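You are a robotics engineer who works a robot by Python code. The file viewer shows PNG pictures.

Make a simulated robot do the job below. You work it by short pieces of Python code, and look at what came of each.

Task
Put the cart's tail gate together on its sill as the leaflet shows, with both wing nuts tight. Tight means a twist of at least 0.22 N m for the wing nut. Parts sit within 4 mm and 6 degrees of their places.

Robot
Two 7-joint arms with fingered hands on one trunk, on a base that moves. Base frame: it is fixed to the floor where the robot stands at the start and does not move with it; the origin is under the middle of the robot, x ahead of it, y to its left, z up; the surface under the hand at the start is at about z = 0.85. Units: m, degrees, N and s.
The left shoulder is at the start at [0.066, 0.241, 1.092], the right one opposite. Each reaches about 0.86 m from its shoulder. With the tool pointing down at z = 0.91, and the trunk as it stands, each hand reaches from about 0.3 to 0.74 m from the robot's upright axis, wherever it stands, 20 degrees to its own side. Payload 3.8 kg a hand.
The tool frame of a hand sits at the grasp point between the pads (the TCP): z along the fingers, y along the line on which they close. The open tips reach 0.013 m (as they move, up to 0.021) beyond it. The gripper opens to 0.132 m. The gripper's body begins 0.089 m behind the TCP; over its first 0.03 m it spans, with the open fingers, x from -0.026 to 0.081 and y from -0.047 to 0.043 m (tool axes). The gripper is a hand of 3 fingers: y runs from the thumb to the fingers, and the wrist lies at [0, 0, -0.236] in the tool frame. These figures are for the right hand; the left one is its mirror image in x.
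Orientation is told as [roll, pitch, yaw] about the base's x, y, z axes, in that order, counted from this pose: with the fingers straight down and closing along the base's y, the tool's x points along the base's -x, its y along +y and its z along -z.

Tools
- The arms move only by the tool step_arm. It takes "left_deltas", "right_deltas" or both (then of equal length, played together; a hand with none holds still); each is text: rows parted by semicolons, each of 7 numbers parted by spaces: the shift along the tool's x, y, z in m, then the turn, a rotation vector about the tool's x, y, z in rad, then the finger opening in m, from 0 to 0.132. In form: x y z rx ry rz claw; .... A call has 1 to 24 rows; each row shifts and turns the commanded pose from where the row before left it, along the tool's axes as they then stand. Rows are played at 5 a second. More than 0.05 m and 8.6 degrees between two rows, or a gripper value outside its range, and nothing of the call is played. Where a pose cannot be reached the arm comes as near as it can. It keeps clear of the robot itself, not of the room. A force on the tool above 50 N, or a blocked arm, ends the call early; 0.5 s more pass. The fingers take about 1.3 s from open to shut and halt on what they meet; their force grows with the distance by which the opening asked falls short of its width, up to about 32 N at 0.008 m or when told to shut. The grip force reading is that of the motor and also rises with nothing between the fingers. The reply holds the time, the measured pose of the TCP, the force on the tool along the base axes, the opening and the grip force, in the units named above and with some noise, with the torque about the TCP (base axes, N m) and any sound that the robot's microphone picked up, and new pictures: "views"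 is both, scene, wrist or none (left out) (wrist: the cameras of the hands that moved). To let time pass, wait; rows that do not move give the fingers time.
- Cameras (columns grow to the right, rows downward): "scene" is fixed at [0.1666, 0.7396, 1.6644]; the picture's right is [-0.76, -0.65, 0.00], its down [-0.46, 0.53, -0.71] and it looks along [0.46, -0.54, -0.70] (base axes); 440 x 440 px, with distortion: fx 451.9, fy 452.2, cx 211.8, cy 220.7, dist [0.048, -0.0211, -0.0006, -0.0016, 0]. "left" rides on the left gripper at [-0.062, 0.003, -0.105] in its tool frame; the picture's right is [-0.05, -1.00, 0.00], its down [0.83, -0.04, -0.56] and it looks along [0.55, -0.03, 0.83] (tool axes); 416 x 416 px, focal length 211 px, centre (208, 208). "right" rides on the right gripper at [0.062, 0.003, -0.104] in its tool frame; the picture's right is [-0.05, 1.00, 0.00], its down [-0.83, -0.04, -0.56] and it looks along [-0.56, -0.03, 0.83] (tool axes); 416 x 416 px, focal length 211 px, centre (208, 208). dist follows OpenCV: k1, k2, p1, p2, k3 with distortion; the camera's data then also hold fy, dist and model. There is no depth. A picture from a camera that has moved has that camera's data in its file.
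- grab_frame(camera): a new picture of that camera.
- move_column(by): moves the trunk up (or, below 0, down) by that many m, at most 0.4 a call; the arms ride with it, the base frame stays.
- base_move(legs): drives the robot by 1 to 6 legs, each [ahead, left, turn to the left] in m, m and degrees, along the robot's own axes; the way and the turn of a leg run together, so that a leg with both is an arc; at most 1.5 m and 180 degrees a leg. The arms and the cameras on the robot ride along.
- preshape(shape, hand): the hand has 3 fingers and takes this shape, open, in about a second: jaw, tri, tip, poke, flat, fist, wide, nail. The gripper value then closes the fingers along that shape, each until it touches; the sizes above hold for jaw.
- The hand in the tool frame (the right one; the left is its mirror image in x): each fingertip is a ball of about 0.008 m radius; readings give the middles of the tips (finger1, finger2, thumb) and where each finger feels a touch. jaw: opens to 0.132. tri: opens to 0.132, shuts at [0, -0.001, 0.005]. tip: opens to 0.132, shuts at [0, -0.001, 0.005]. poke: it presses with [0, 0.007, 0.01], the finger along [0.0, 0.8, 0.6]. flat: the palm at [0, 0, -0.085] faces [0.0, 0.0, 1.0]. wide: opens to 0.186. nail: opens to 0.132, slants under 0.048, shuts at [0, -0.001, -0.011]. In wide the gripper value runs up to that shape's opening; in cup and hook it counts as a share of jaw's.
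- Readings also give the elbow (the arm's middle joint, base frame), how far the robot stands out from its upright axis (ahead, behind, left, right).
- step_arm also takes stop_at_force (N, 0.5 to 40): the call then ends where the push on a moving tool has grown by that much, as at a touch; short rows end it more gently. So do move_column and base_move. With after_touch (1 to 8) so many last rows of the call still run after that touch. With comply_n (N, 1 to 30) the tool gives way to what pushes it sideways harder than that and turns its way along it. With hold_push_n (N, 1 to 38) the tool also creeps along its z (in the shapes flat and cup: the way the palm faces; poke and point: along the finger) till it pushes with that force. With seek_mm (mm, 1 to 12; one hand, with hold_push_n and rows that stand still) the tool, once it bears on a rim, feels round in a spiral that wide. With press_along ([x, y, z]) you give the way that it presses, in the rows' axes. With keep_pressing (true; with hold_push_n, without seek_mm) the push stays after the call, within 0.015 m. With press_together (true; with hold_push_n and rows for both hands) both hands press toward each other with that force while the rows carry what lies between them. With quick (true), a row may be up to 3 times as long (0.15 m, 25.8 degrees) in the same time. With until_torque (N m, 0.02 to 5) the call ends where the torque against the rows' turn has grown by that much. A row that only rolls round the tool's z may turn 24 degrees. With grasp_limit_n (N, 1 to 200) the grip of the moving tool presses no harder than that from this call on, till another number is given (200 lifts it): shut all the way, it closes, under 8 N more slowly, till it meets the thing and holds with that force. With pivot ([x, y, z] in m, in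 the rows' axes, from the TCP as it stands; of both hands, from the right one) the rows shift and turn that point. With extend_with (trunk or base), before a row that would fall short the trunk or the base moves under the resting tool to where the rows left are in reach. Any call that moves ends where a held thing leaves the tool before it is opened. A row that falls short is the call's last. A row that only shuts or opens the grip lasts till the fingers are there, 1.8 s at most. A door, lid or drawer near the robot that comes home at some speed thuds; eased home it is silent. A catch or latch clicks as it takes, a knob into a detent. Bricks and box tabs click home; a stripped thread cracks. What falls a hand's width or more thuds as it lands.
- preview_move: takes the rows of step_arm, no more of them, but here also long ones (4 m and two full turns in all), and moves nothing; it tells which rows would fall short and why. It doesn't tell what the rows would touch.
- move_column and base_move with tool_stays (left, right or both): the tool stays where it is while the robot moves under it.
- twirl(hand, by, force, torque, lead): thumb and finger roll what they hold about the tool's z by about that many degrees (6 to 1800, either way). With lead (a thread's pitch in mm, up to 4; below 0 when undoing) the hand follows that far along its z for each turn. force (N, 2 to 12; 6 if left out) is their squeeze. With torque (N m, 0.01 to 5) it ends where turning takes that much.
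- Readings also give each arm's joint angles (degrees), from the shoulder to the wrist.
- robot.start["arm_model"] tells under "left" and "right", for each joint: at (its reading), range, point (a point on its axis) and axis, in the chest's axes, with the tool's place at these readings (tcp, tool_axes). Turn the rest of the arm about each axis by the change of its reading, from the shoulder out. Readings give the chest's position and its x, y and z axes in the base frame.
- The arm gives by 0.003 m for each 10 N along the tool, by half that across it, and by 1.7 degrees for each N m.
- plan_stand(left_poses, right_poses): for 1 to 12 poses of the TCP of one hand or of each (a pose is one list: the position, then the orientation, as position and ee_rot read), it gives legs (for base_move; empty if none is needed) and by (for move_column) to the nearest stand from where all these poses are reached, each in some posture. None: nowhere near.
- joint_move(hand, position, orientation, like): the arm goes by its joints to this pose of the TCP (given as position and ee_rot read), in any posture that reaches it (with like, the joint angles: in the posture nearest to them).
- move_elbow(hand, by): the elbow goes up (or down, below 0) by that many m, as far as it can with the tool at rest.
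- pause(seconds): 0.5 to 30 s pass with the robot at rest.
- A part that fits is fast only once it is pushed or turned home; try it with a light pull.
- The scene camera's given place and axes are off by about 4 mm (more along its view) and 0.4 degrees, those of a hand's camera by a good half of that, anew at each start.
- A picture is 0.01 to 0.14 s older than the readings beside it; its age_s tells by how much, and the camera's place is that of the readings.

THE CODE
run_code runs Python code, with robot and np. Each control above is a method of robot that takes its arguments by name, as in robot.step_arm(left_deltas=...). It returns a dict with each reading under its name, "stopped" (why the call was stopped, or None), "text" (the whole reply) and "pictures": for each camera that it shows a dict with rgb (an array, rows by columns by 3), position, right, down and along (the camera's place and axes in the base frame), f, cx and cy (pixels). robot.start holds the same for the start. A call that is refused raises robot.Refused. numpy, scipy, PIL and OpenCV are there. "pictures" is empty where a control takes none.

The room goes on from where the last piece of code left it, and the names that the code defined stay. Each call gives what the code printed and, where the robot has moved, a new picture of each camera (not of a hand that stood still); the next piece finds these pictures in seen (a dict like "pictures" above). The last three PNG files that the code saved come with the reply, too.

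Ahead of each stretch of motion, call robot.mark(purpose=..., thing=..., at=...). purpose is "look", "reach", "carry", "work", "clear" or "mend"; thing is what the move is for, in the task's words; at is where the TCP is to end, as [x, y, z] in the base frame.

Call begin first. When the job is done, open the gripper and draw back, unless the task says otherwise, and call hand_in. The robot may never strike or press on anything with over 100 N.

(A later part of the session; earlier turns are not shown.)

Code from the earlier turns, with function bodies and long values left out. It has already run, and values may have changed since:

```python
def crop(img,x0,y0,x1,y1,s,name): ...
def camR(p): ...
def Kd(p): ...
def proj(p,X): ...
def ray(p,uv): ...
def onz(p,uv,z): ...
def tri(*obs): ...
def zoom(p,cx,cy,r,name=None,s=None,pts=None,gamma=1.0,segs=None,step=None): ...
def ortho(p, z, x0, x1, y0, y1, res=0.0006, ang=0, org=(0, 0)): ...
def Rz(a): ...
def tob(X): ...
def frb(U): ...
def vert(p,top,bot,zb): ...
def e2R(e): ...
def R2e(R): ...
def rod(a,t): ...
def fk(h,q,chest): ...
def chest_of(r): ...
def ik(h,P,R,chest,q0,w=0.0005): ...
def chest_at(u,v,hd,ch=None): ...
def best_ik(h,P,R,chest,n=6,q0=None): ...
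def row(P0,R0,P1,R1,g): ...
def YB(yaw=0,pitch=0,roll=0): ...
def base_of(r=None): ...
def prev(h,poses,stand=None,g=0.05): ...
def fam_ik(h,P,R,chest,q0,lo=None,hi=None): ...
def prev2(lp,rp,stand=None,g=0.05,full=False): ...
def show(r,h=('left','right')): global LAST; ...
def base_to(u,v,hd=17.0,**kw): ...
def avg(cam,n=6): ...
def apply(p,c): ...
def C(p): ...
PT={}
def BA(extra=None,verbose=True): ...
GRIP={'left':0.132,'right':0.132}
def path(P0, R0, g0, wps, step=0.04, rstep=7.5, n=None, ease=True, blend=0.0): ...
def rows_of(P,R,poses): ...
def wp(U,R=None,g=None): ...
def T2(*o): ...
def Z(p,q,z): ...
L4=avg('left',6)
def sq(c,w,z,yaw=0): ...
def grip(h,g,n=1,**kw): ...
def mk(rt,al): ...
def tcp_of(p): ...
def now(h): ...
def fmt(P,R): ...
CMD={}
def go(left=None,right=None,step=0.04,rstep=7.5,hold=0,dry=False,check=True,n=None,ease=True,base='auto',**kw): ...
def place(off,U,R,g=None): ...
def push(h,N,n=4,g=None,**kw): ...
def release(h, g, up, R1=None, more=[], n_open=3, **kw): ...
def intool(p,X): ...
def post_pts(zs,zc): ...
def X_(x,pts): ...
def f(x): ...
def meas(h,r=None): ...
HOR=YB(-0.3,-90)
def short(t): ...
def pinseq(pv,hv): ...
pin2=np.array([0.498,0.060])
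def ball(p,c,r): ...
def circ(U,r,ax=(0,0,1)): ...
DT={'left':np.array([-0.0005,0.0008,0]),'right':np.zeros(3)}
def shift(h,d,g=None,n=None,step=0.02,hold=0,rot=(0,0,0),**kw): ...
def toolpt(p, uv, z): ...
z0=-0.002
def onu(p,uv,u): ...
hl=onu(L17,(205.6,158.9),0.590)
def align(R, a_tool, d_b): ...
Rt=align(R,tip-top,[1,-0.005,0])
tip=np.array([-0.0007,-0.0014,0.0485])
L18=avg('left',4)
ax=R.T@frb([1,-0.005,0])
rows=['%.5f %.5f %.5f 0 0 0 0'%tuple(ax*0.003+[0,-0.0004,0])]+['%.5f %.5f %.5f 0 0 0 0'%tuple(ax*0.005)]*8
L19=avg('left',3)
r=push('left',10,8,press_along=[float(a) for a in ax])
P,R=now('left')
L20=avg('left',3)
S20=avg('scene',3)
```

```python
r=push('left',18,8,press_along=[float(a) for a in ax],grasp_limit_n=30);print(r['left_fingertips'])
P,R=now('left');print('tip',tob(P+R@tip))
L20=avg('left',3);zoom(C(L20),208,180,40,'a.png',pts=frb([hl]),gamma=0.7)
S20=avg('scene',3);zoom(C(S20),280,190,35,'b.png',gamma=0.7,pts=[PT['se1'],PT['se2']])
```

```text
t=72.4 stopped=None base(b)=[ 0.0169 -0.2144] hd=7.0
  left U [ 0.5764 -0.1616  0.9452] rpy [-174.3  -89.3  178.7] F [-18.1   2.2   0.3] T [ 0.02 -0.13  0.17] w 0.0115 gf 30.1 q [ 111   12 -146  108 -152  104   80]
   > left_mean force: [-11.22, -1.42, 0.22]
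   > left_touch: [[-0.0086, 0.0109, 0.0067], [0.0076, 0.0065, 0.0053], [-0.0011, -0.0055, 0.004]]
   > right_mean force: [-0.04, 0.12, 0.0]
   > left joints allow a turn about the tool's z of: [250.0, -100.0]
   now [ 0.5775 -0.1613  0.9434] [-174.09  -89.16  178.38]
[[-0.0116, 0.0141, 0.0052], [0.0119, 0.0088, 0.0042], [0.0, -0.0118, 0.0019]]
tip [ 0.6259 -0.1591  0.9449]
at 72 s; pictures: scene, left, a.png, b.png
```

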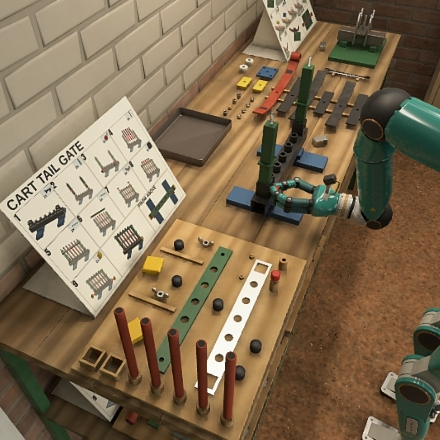

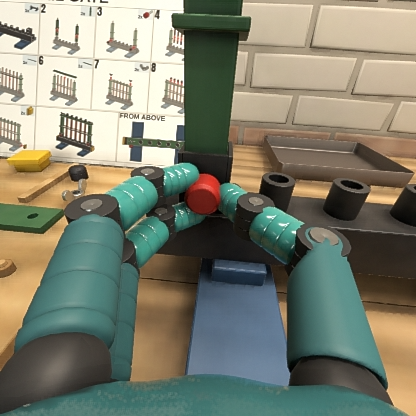

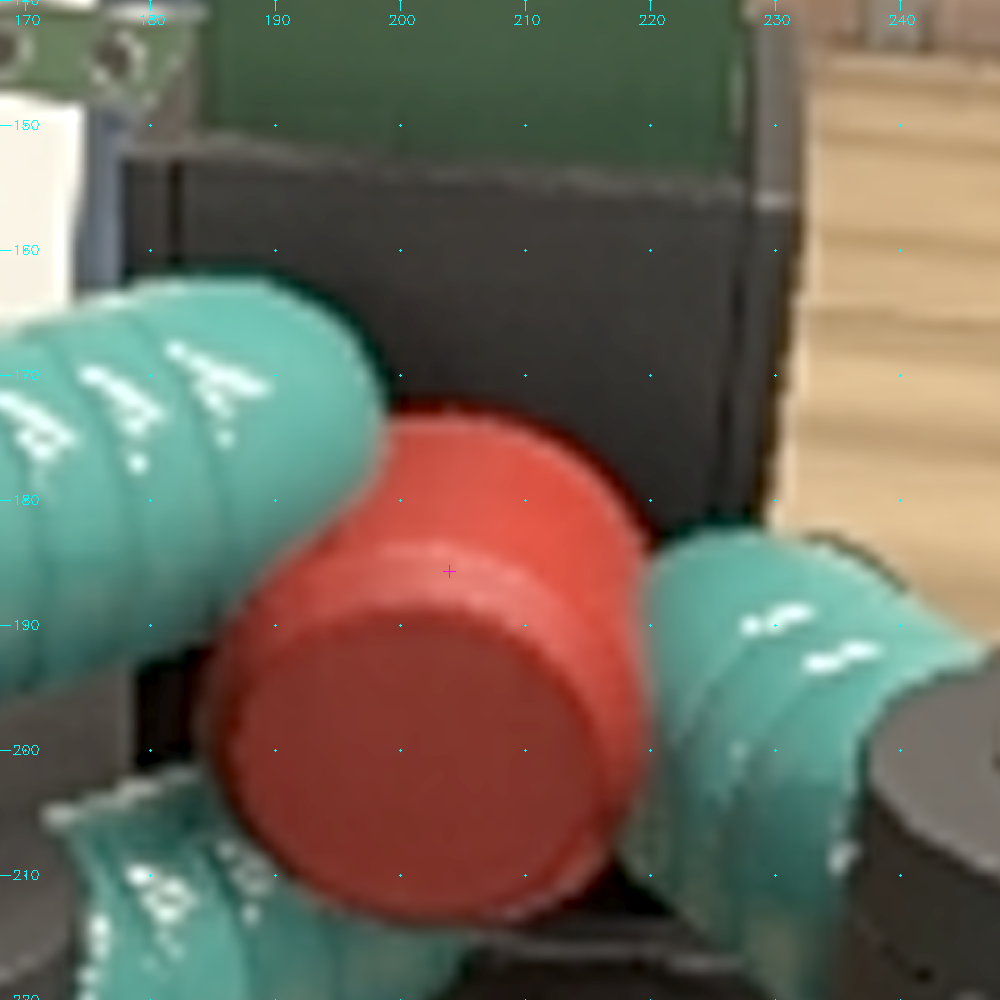

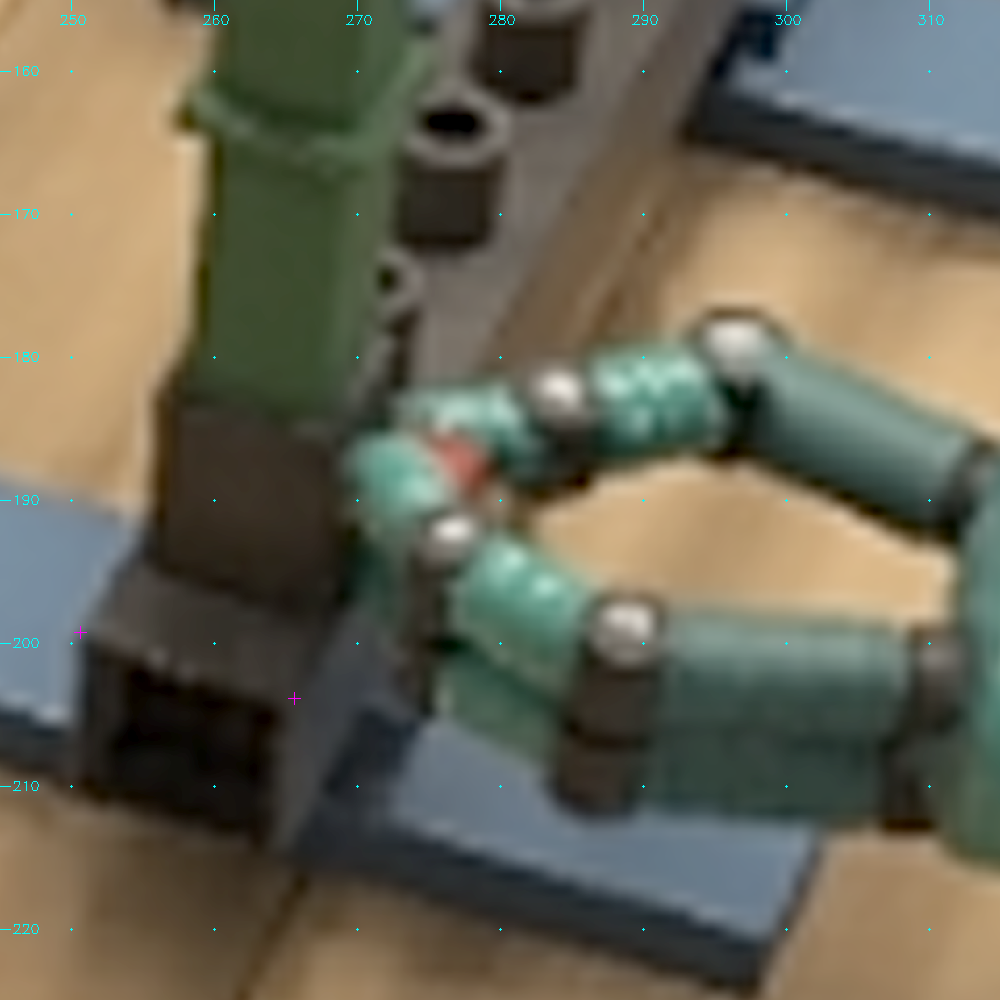

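```python
r=shift('left',-ax*0.0075,n=3,hold=2)
P,R=now('left');print('tip',tob(P+R@tip))
L21=avg('left',3);zoom(C(L21),208,180,40,'a.png',segs=[circ(hl-[0.015,0,0],0.008,(1,0,0)),circ(hl,0.010,(1,0,0))],gamma=0.7)
```

```text
t=73.5 stopped=None base(b)=[ 0.017  -0.2145] hd=7.0
  left U [ 0.576  -0.1619  0.9452] rpy [-170.8  -89.2  175. ] F [-3.2  2.  -0.5] T [ 0.01 -0.09  0.09] w 0.011 gf 29.9 q [ 111   12 -146  108 -152  105   80]
   > left_mean force: [-2.98, 0.44, 0.01]
   > left_touch: [[-0.0084, 0.0109, 0.0062], [0.0068, 0.0075, 0.004], [-0.0011, -0.006, 0.0034]]
   > right_mean force: [-0.05, 0.11, -0.14]
   > left joints allow a turn about the tool's z of: [250.0, -100.0]
   now [ 0.5781 -0.1622  0.9448] [-174.56  -89.03  178.67]
tip [ 0.6265 -0.1601  0.9463]
at 74 s; pictures: scene, left, a.png
```

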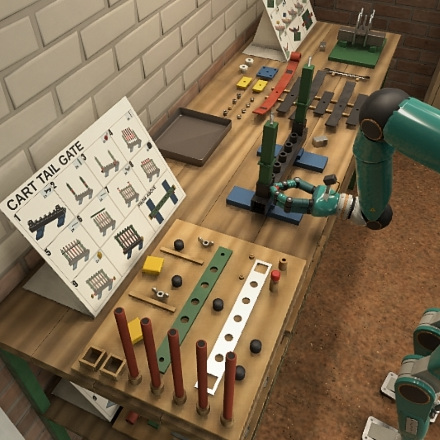

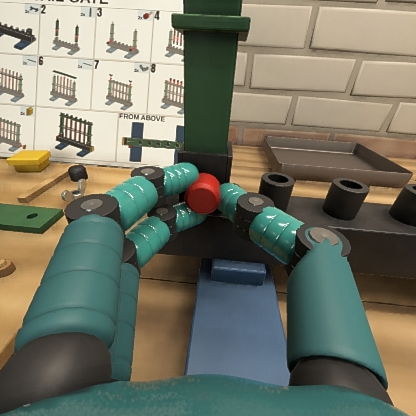

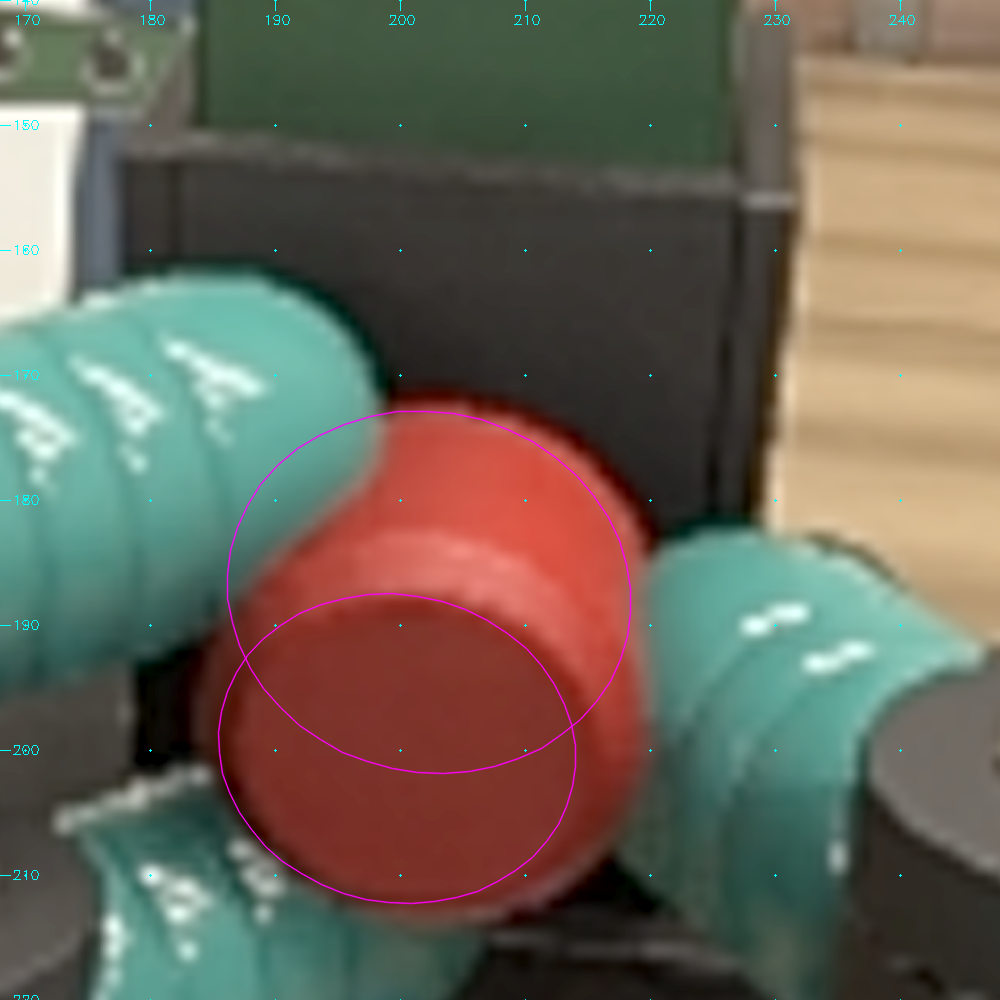

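```python
r=shift('left',-ax*0.003,n=1,hold=2)
f=tob(r['left_mean force']);print(f)
assert f[0]>1.0
robot.mark(purpose="clear",thing="pin",at=list(frb([0.53,-0.16,0.95])))
P,R=now('left')
rows=['0 0 0.0015 0 0 0 0.04','0 0 0 0 0 0 0.04']+rows_of(P,R,path(P,R,0.04,[wp([0.535,-0.16,0.947],R,0.04)],0.025))
r=robot.step_arm(left_deltas='; '.join(rows));GRIP['left']=0.04;show(r,'left')
L22=avg('left',3)
robot.mark(purpose="reach",thing="second pin",at=list(frb([*pin2,0.912])))
r=go(left=[wp([0.49,-0.06,0.98],YB(0,-45)),wp([pin2[0],pin2[1],0.946],YB(0),0.036)],step=0.04)
L23=avg('left',3);h=np.array([*pin2,0.9125])
zoom(C(L22),208,175,50,'a.png',gamma=0.7)
zoom(C(L23),208,180,40,'b.png',segs=[circ(h,0.008),circ(h-[0,0,0.002],0.01),circ(h-[0,0,0.015],0.01)]);print(intool(L23,h)+DT['left'])
```

```text
t=74.6 stopped=None base(b)=[ 0.0169 -0.2144] hd=7.0
  left U [ 0.5771 -0.1604  0.9443] rpy [-168.9  -89.1  172.9] F [2.4 0.7 0.1] T [ 0.   -0.05 -0.02] w 0.0105 gf 21.7 q [ 111   12 -146  109 -152  105   80]
   > left_mean force: [1.69, 1.08, 0.14]
   > left_touch: [[-0.0093, 0.0115, 0.0051], [0.0074, 0.0066, 0.0035], [-0.0007, -0.0062, 0.0029]]
   > right_mean force: [-0.2, 0.4, -0.05]
   > left joints allow a turn about the tool's z of: [250.0, -100.0]
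   now [ 0.5776 -0.1614  0.9447] [-168.56  -89.08  172.58]
[1.9319 0.5387 0.14  ]
t=76.1 stopped=None base(b)=[ 0.0169 -0.2144] hd=7.0
  left U [ 0.5361 -0.1598  0.9491] rpy [-168.7  -89.1  172.6] F [ 0.  -0.3 -1. ] T [ 0.01 -0.01  0.02] w 0.0409 gf 0.0 q [ 112   10 -145  115 -148  112   84]
   > left joints allow a turn about the tool's z of: [260.0, -90.0]
t=79.3 stopped=None base(b)=[ 0.0169 -0.2144] hd=7.0
  left U [0.497  0.0593 0.9433] rpy [-0.1  0.3 -0.1] F [-0.6 -0.8 -0.3] T [0.02 0.02 0.  ] w 0.0374 gf 0.1 q [ 123   79 -134  106  -68   56  -46]
   > left joints allow a turn about the tool's z of: [130.0, -220.0]
   now left [0.4967 0.0597 0.9436] [-0.06  0.21 -0.04] err mm [-1.3 -0.3 -2.4]
[-0.0019  0.0012  0.0311]
at 79 s; pictures: scene, left, a.png, b.png
```

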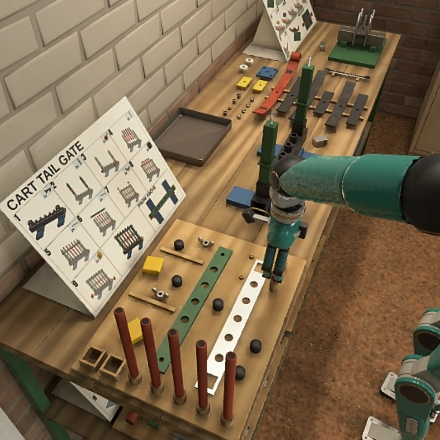

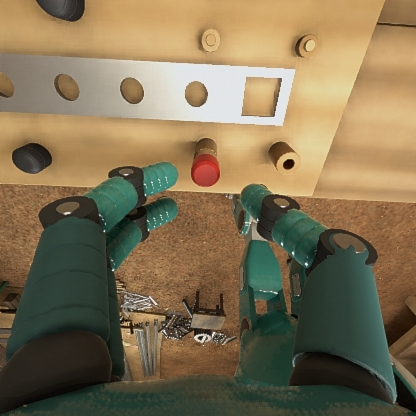

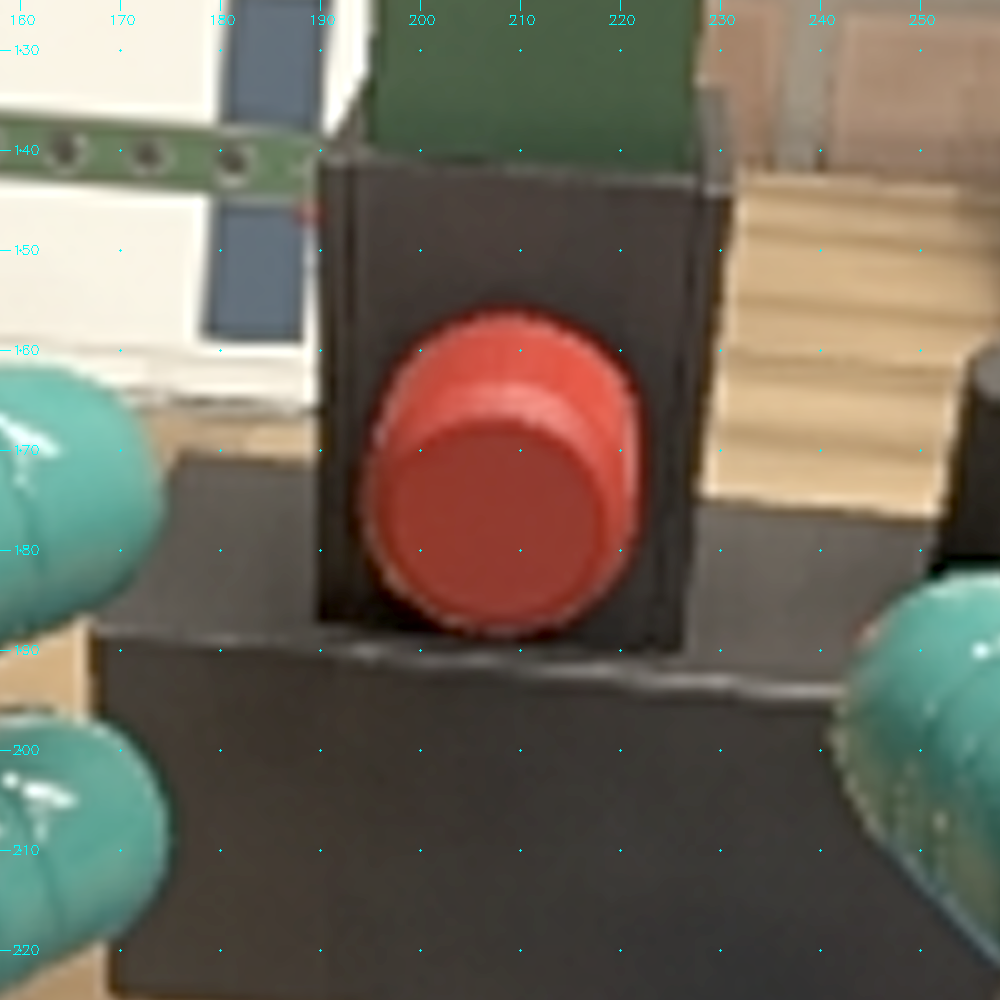

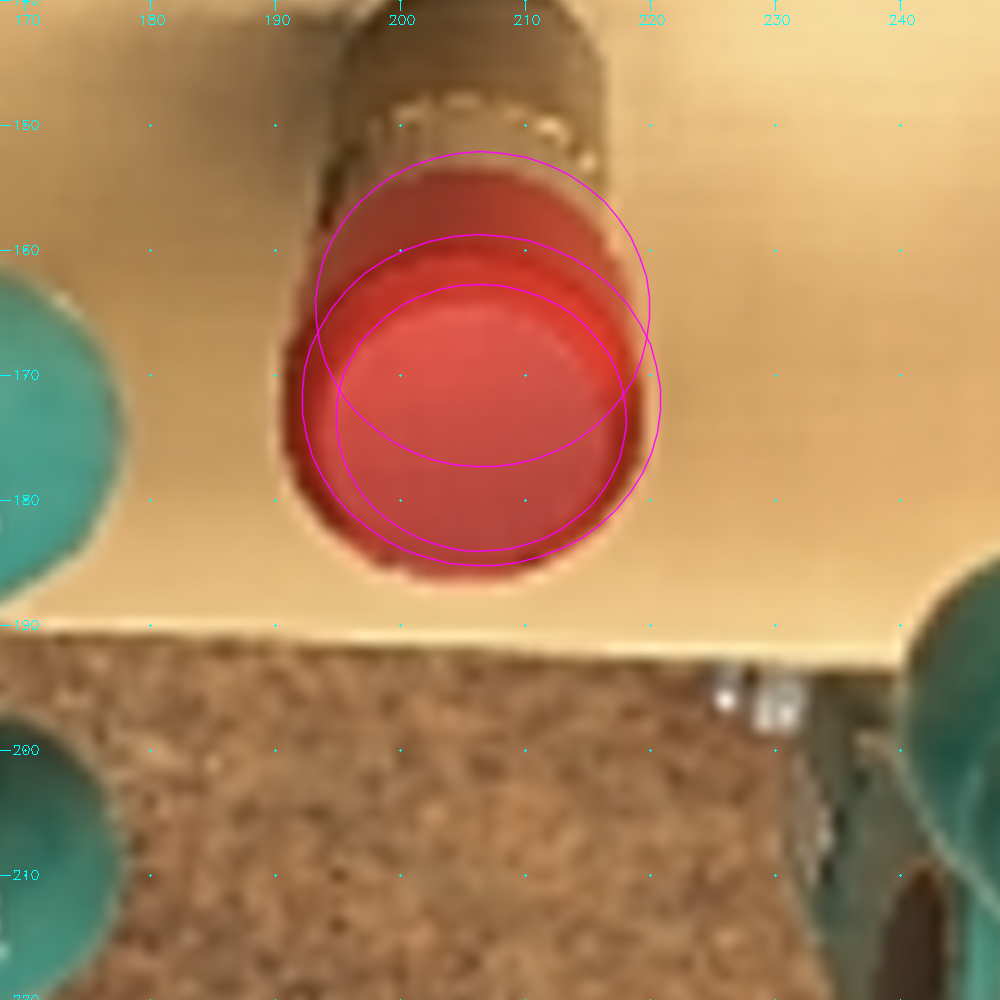

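```python
r=shift('left',[-0.0012,0.0003,0.0315],0.034)
L24=avg('left',3)
def tcirc(p,c,r,ax=(0,0,1)):
    P,R=tcp_of(p);return circ(tob(P+R@np.array(c)),r,tob(R@np.array(ax,float)))
c=np.array([0.0005,0.0011,-0.0015])
zoom(C(L24),208,200,40,'a.png',segs=[tcirc(L24,c,0.008),tcirc(L24,c+[0,0,0.002],0.01),tcirc(L24,c+[0,0,0.015],0.01)])
```

```text
t=80.2 stopped=None base(b)=[ 0.0169 -0.2144] hd=7.0
  left U [0.4975 0.0589 0.9105] rpy [ 0.   0.3 -0. ] F [ 0.9 -0.5 -0.2] T [-0.01 -0.01  0.01] w 0.0343 gf 0.0 q [ 114   79 -126  106  -74   56  -43]
   > left joints allow a turn about the tool's z of: [130.0, -220.0]
   now [0.4974 0.0591 0.9114] [ 0.02  0.19 -0.05]
at 80 s; pictures: scene, left, a.png
```

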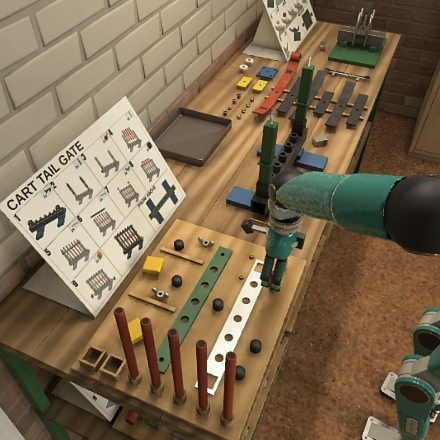

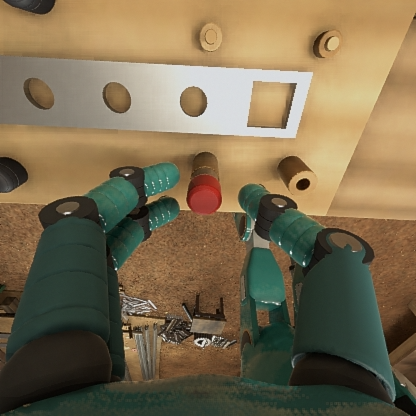

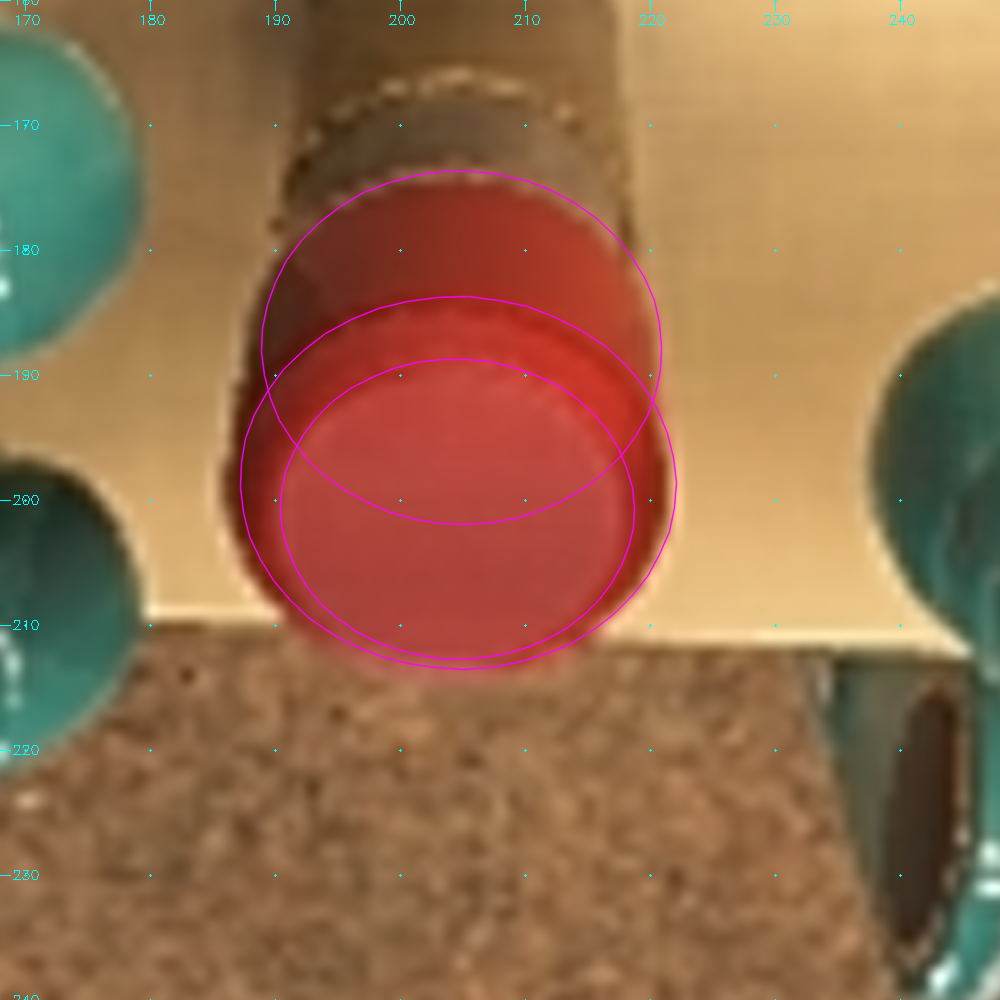

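```python
r=robot.step_arm(left_deltas='0.0002 0.0003 -0.0005 0 0 0 0.024; 0 0 0 0 0 0 0',grasp_limit_n=18);GRIP['left']=0;show(r,'left');print(r['left_fingertips'])
assert len(r['left_touch'])==3
robot.mark(purpose="carry",thing="second pin",at=list(frb([0.575,-0.448,0.945])))
P,R=now('left');U=tob(P);holeR=np.array([0.5885,-0.4483,0.9458])
W=[wp([U[0],U[1],0.945],R),wp([U[0],U[1],0.96],R),wp([0.49,-0.15,0.985],YB(0,-45)),wp([0.505,-0.39,0.955],YB(0,-82)),place(np.array([0,0,0.049]),holeR-[0.011,0,0],HOR)]
r=go(left=W,step=0.04);print(r['left_fingertips'])
L25=avg('left',5);S25=avg('scene',4)
zoom(C(L25),208,178,40,'a.png',pts=frb([holeR]),gamma=0.7)
zoom(C(S25),310,130,30,'b.png',gamma=0.7)
```

```text
t=82.1 stopped=None base(b)=[ 0.0169 -0.2144] hd=7.0
  left U [0.4989 0.0603 0.9116] rpy [0.  0.2 0. ] F [ 0.5  0.  -0.4] T [-0.01 -0.01  0.04] w 0.0106 gf 12.0 q [ 111   80 -124  106  -75   57  -43]
   > left_touch: [[-0.0084, 0.01, 0.0047], [0.0066, 0.0087, 0.0047], [-0.001, -0.0065, 0.0048]]
   > left joints allow a turn about the tool's z of: [130.0, -220.0]
[[-0.0124, 0.0138, 0.0067], [0.0117, 0.011, 0.0055], [-0.0005, -0.0138, 0.004]]
t=86.0 stopped=None base(b)=[ 0.0169 -0.2144] hd=7.0
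  left U [ 0.5297 -0.4483  0.9481] rpy [-118.1  -89.8  117.9] F [-0.9  1.1  0.1] T [-0.01 -0.02 -0.04] w 0.0102 gf 18.2 q [ 108  -17 -127   62 -143   94   49]
   > left_touch: [[-0.0093, 0.0101, 0.0043], [0.0076, 0.008, 0.0048], [-0.0011, -0.0063, 0.0032]]
   > left joints allow a turn about the tool's z of: [220.0, -130.0]
   now left [ 0.5298 -0.4494  0.9488] [-132.75  -89.76  132.52] err mm [ 1.3 -1.4  3. ]
[[-0.0119, 0.0137, 0.0052], [0.0117, 0.011, 0.0055], [0.0005, -0.0132, 0.0028]]
at 86 s; pictures: scene, left, a.png, b.png
```

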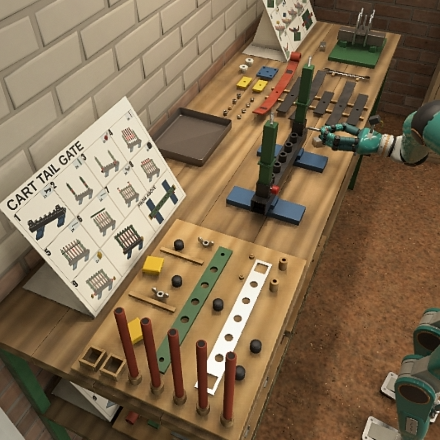

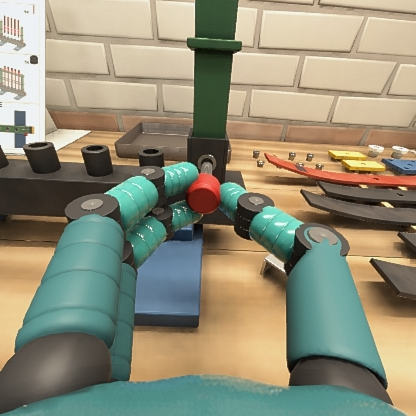

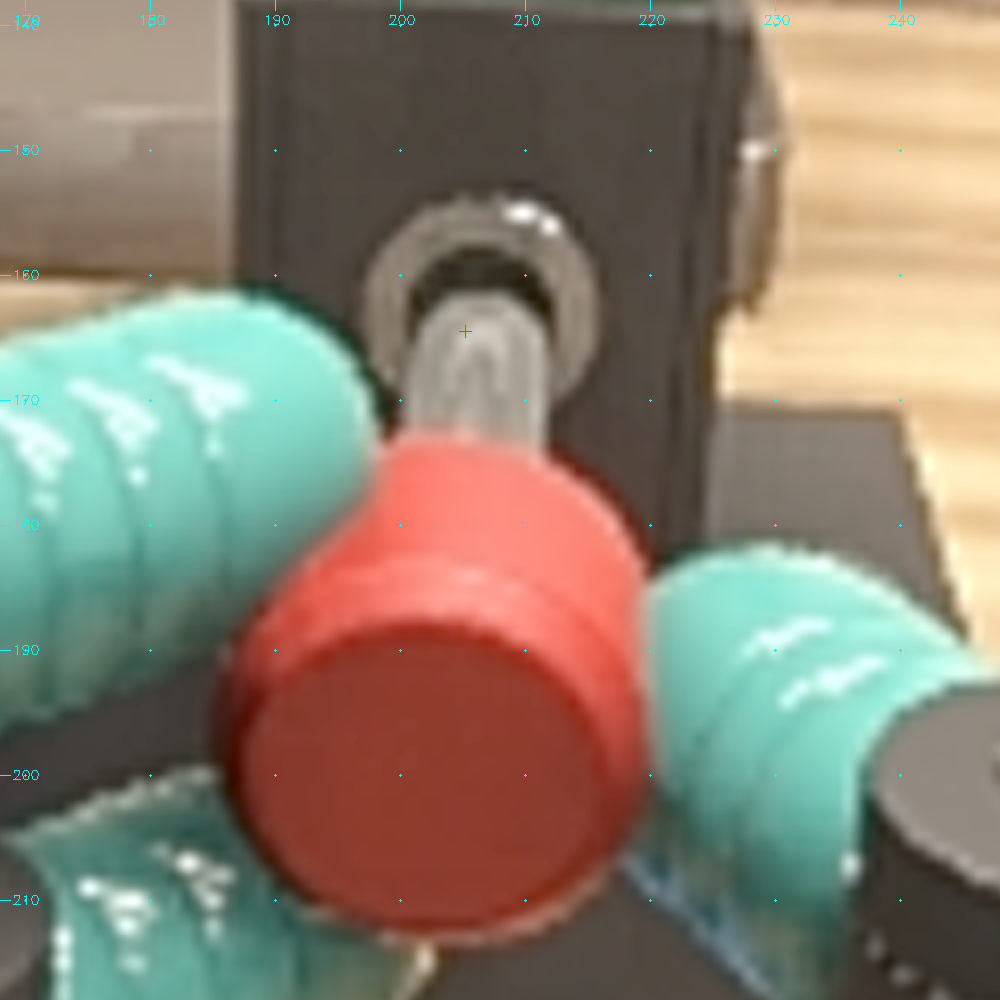

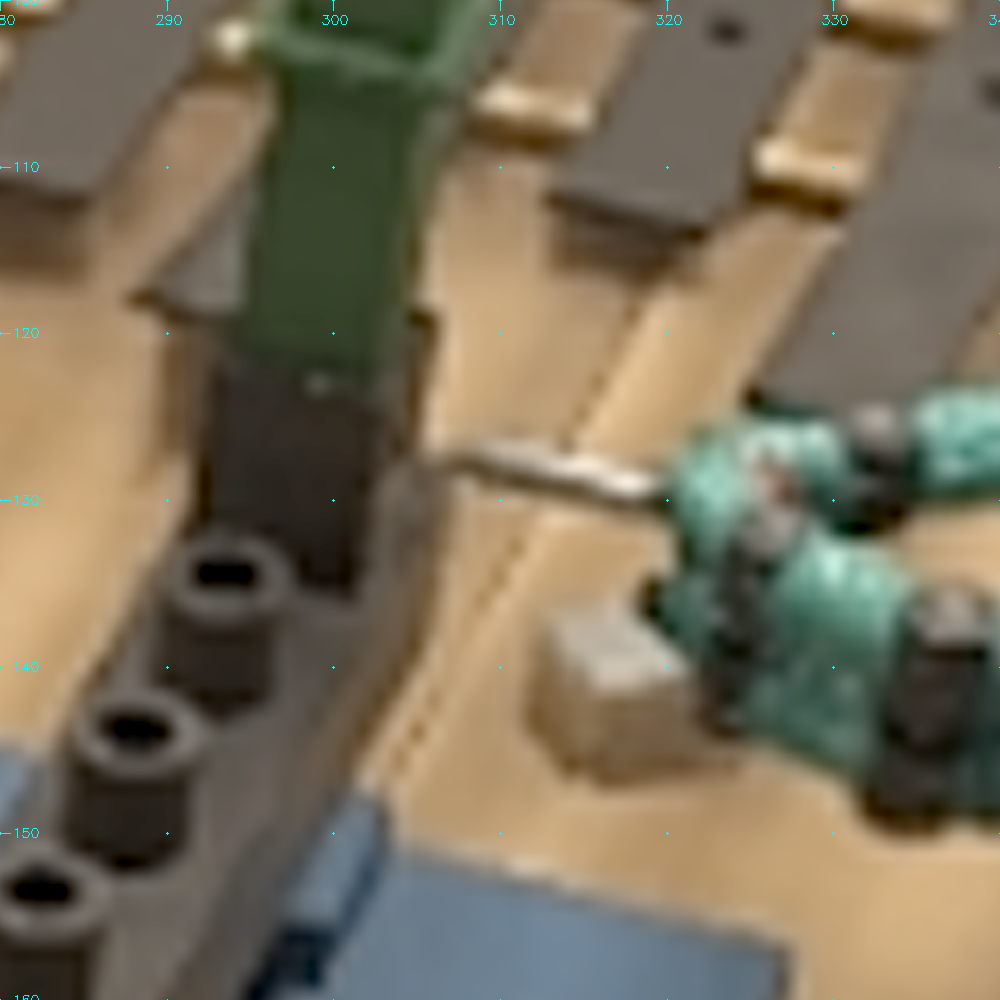

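```python
top=toolpt(L25,(201.7,199.9),z0);tip=toolpt(L25,(206.8,161.1),z0+0.05)+[0.0035,0,0]
hr=onu(L25,(206.6,162.8),0.5885);print(top,tip,np.degrees((tip-top)[:2]/0.05),hr,intool(L25,hr))
P,R=now('left');Rt=align(R,tip-top,[1,-0.005,0])
robot.mark(purpose="work",thing="second pin",at=list(frb([0.576,-0.448,0.946])))
r=go(left=[place(tip,hr-[0.003,0,0],Rt),place(tip,hr+[0.026,0,0],Rt)],step=0.004,rstep=1.5,stop_at_force=6)
P,R=now('left');print('tip',tob(P+R@tip))
L26=avg('left',3);zoom(C(L26),208,180,40,'a.png',pts=frb([hr]),gamma=0.7)
```

```text
[-0.0005  0.0027 -0.002 ] [-0.0004  0.0003  0.048 ] [ 0.126  -2.7669] [ 0.5885 -0.4494  0.9473] [0.0017 0.0003 0.0587]
   cmd-now left [-1.3  1.4 -3. ] [ 0.18  0.16 -0.07]
t=89.0 stopped=stopped in row 11 (left hand): the force on the tool changed by as much as was asked; the commanded pose now lies on the row's line, as far along as the tool got base(b)=[ 0.0169 -0.2144] hd=7.0
  left U [ 0.5635 -0.4486  0.9445] rpy [-115.5  -89.7  118. ] F [-3.   0.3 -0.1] T [ 0.02 -0.03  0.  ] w 0.0104 gf 17.8 q [ 104  -19 -129   50 -143   88   44]
   > left_touch: [[-0.0087, 0.0101, 0.0052], [0.007, 0.0073, 0.004], [-0.0012, -0.0071, 0.0038]]
   > left joints allow a turn about the tool's z of: [220.0, -130.0]
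   > stopped in row 11 (left hand): the force on the tool changed by as much as was asked; the commanded pose now lies on the row's line, as far along as the tool got
   now left [ 0.5625 -0.4504  0.9455] [-125.25  -89.75  127.73] err mm [-4.   1.4 -1.3]
tip [ 0.6105 -0.448   0.946 ]
at 89 s; pictures: scene, left, a.png
```

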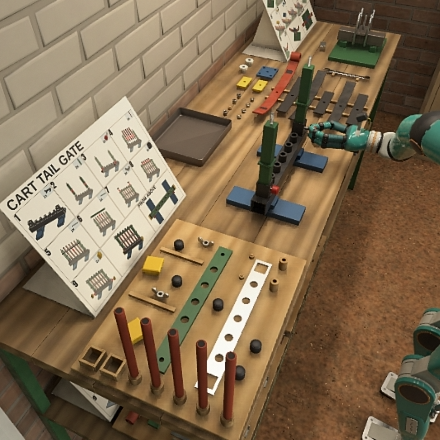

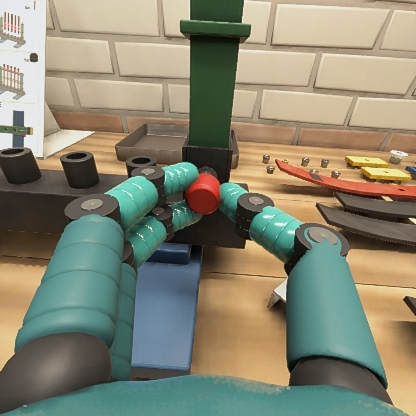

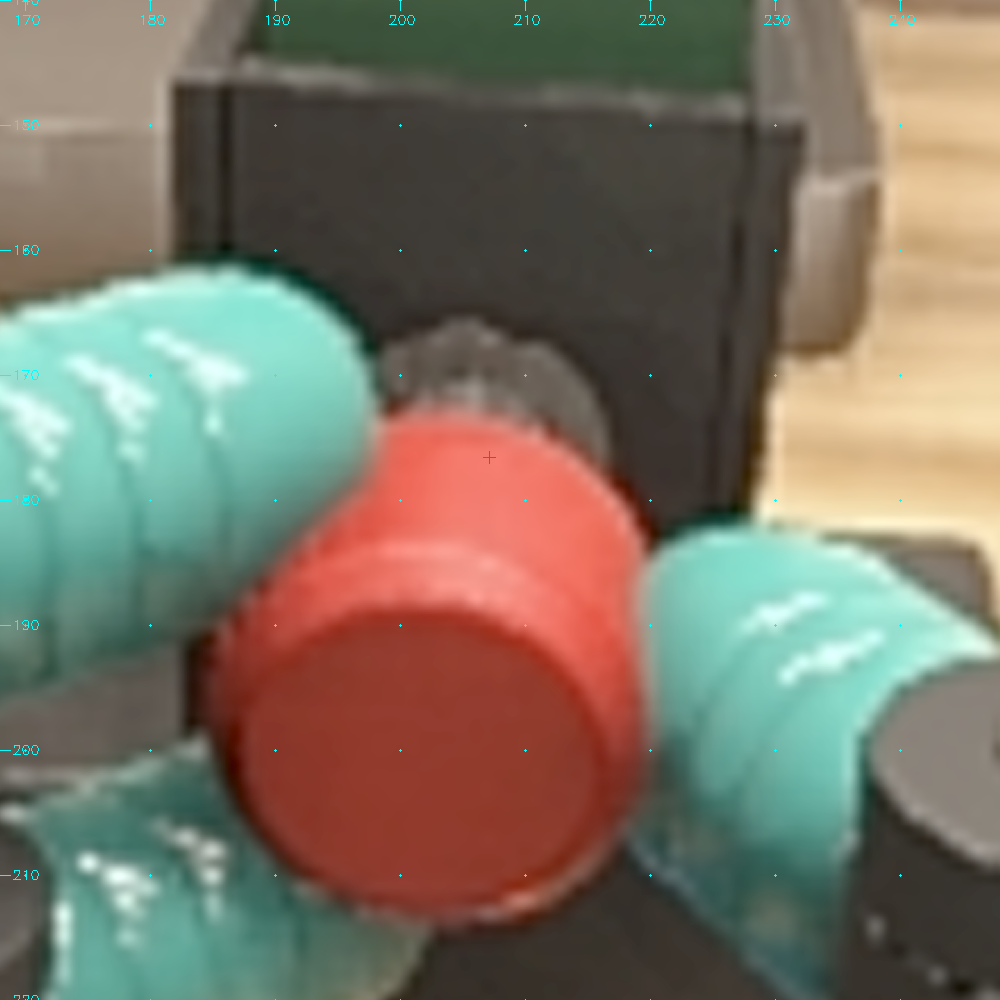

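```python
P,R=now('left');ax=R.T@frb([1,-0.005,0])
r=push('left',18,10,press_along=[float(a) for a in ax],grasp_limit_n=30)
P,R=now('left');print('tip',tob(P+R@tip))
L27=avg('left',3);zoom(C(L27),208,180,40,'a.png',segs=[circ(hr-[0.015,0,0],0.008,(1,0,0)),circ(hr,0.010,(1,0,0))],gamma=0.7)
if tob(P+R@tip)[0]>0.621:
    r=shift('left',-ax*0.0115,n=3,hold=2);print(tob(r['left_mean force']));P,R=now('left');print('tip',tob(P+R@tip))
```

```text
t=91.2 stopped=None base(b)=[ 0.0169 -0.2144] hd=7.0
  left U [ 0.5753 -0.4504  0.944 ] rpy [-132.   -89.8  134.5] F [-18.2   2.3   0.5] T [-0.05 -0.12  0.18] w 0.0114 gf 29.9 q [ 102  -19 -130   45 -144   86   43]
   > left_mean force: [-10.6, -1.63, -0.26]
   > left_touch: [[-0.0089, 0.0108, 0.0082], [0.008, 0.0071, 0.0034], [-0.0012, -0.0053, 0.0026]]
   > right_mean force: [-0.03, -0.23, 0.07]
   > left joints allow a turn about the tool's z of: [220.0, -130.0]
   now [ 0.5743 -0.4508  0.9437] [-143.31  -89.66  145.93]
tip [ 0.6222 -0.4482  0.9444]
t=92.2 stopped=None base(b)=[ 0.017  -0.2145] hd=7.0
  left U [ 0.5755 -0.451   0.9445] rpy [-96.7 -89.8  99.4] F [ 1.5  0.2 -1.6] T [-0.03 -0.    0.06] w 0.0107 gf 29.7 q [ 103  -19 -130   47 -143   86   43]
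   > left_mean force: [1.33, -0.27, -2.77]
   > left_touch: [[-0.0092, 0.0113, 0.0059], [0.0074, 0.007, 0.0038], [-0.0015, -0.0063, 0.0028]]
   > right_mean force: [0.1, -0.06, 0.01]
   > left joints allow a turn about the tool's z of: [220.0, -130.0]
   now [ 0.5749 -0.4498  0.945 ] [-108.86  -89.9   111.47]
[ 1.1929 -0.6471 -2.77  ]
tip [ 0.6228 -0.4473  0.9454]
at 92 s; pictures: scene, left, a.png
```

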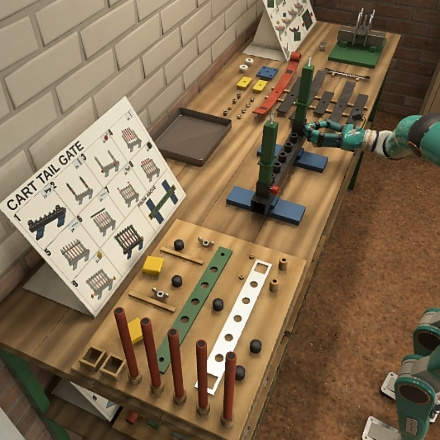

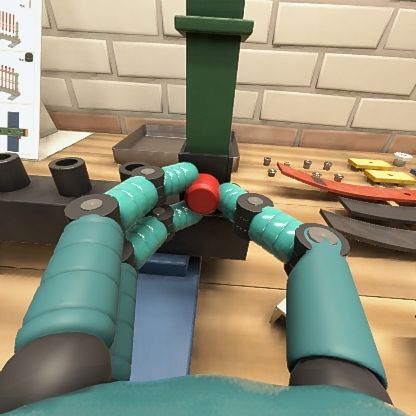

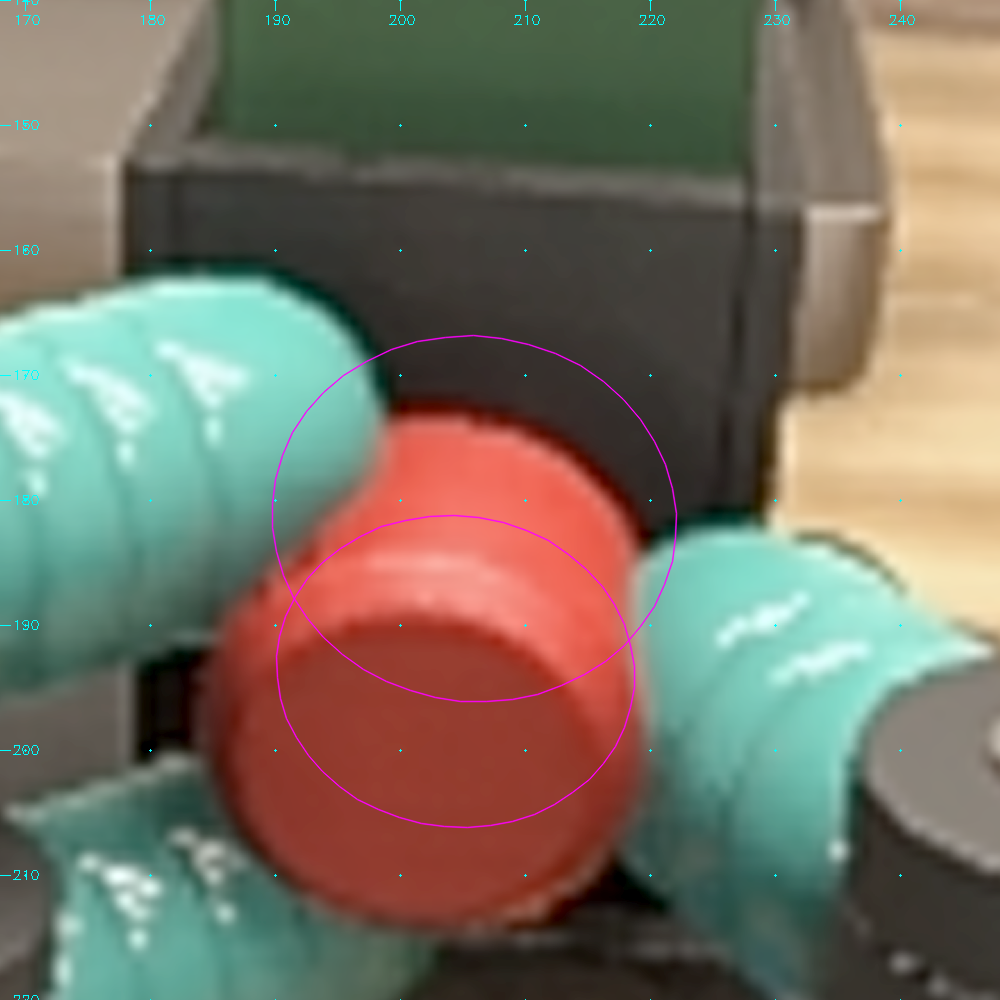

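```python
def ride(U,R,stand):   # pose to take now so that the tool lands at (U,R) once the base has gone to stand
    b=base_of();M=Rz(b[2])@Rz(stand[2]).T
    return np.array([b[0],b[1],0])+M@(frb(U)-frb([stand[0],stand[1],0])),M@R
bars=[np.array([0.6649-0.0461*i,0.3612]) for i in range(5)]
for q in [(204.2,232.7)]: print(Z(L4,q,1.082))
robot.mark(purpose="clear",thing="second pin",at=list(frb([0.53,-0.45,0.95])))
P,R=now('left')
rows=['0 0 0.001 0 0 0 0.04','0 0 0 0 0 0 0.04']+rows_of(P,R,path(P,R,0.04,[wp([0.53,-0.448,0.947],R,0.04)],0.025))
r=robot.step_arm(left_deltas='; '.join(rows));GRIP['left']=0.04;show(r,'left')
L28=avg('left',3);zoom(C(L28),208,175,50,'a.png',gamma=0.7)
SB=(0.21,-0.04,15)
Pq,Rq=ride([*bars[0],1.125],YB(0),SB);print(tob(Pq))
robot.mark(purpose="reach",thing="bar",at=list(frb([*bars[0],1.04])))
r=go(left=[wp([0.48,-0.2,1.03],YB(-5,-45)),(Pq,Rq,0.036)],step=0.045)
r=base_to(*SB);CMD.clear();print(fmt(*now('left')))
L29=avg('left',4)
zoom(C(L29),208,170,60,'b.png',segs=[circ([*b,1.082],0.0075) for b in bars[:2]]+[circ([*bars[0],0.878],0.0075)])
```

```text
[0.6655 0.3628 1.082 ]
t=93.7 stopped=None base(b)=[ 0.0169 -0.2144] hd=7.0
  left U [ 0.5287 -0.4481  0.9482] rpy [-111.3  -89.8  113.6] F [0.2 0.4 0.3] T [-0.02 -0.02 -0.03] w 0.0395 gf 0.1 q [ 107  -19 -127   58 -142   94   47]
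   > left joints allow a turn about the tool's z of: [220.0, -130.0]
[0.5233 0.1196 1.125 ]
t=97.1 stopped=None base(b)=[ 0.0169 -0.2144] hd=7.0
  left U [0.524  0.1198 1.1245] rpy [-0.3  0.2 -8. ] F [-0.4  0.2  0.3] T [ 0.01 -0.03  0.  ] w 0.0355 gf 0.0 q [ 132   88 -117   90  -63   90  -68]
   > left joints allow a turn about the tool's z of: [100.0, -240.0]
   now left [0.5244 0.1205 1.125 ] [-0.31  0.17 -7.89] err mm [ 1.2  0.9 -0. ]
t=99.7 stopped=None base(b)=[ 0.2092 -0.0413] hd=15.2
  left U [0.6626 0.359  1.1238] rpy [-0.1  0.3  0.3] F [ 0.9 -0.6 -0.5] T [-0.01  0.   -0.03] w 0.0355 gf 0.2 q [ 132   88 -117   90  -64   90  -68]
  right U [ 0.4674 -0.453   1.081 ] rpy [  0.2 -10.1  54.9] F [ 1.2 -0.3 -0.3] T [0. 0. 0.] w 0.1319 gf 0.0 q [  68  129  -54  128  125  -74 -127]
[0.6637 0.3573 1.1234] [-0.14  0.12  0.16]
at 100 s; pictures: scene, right, left, a.png, b.png
```

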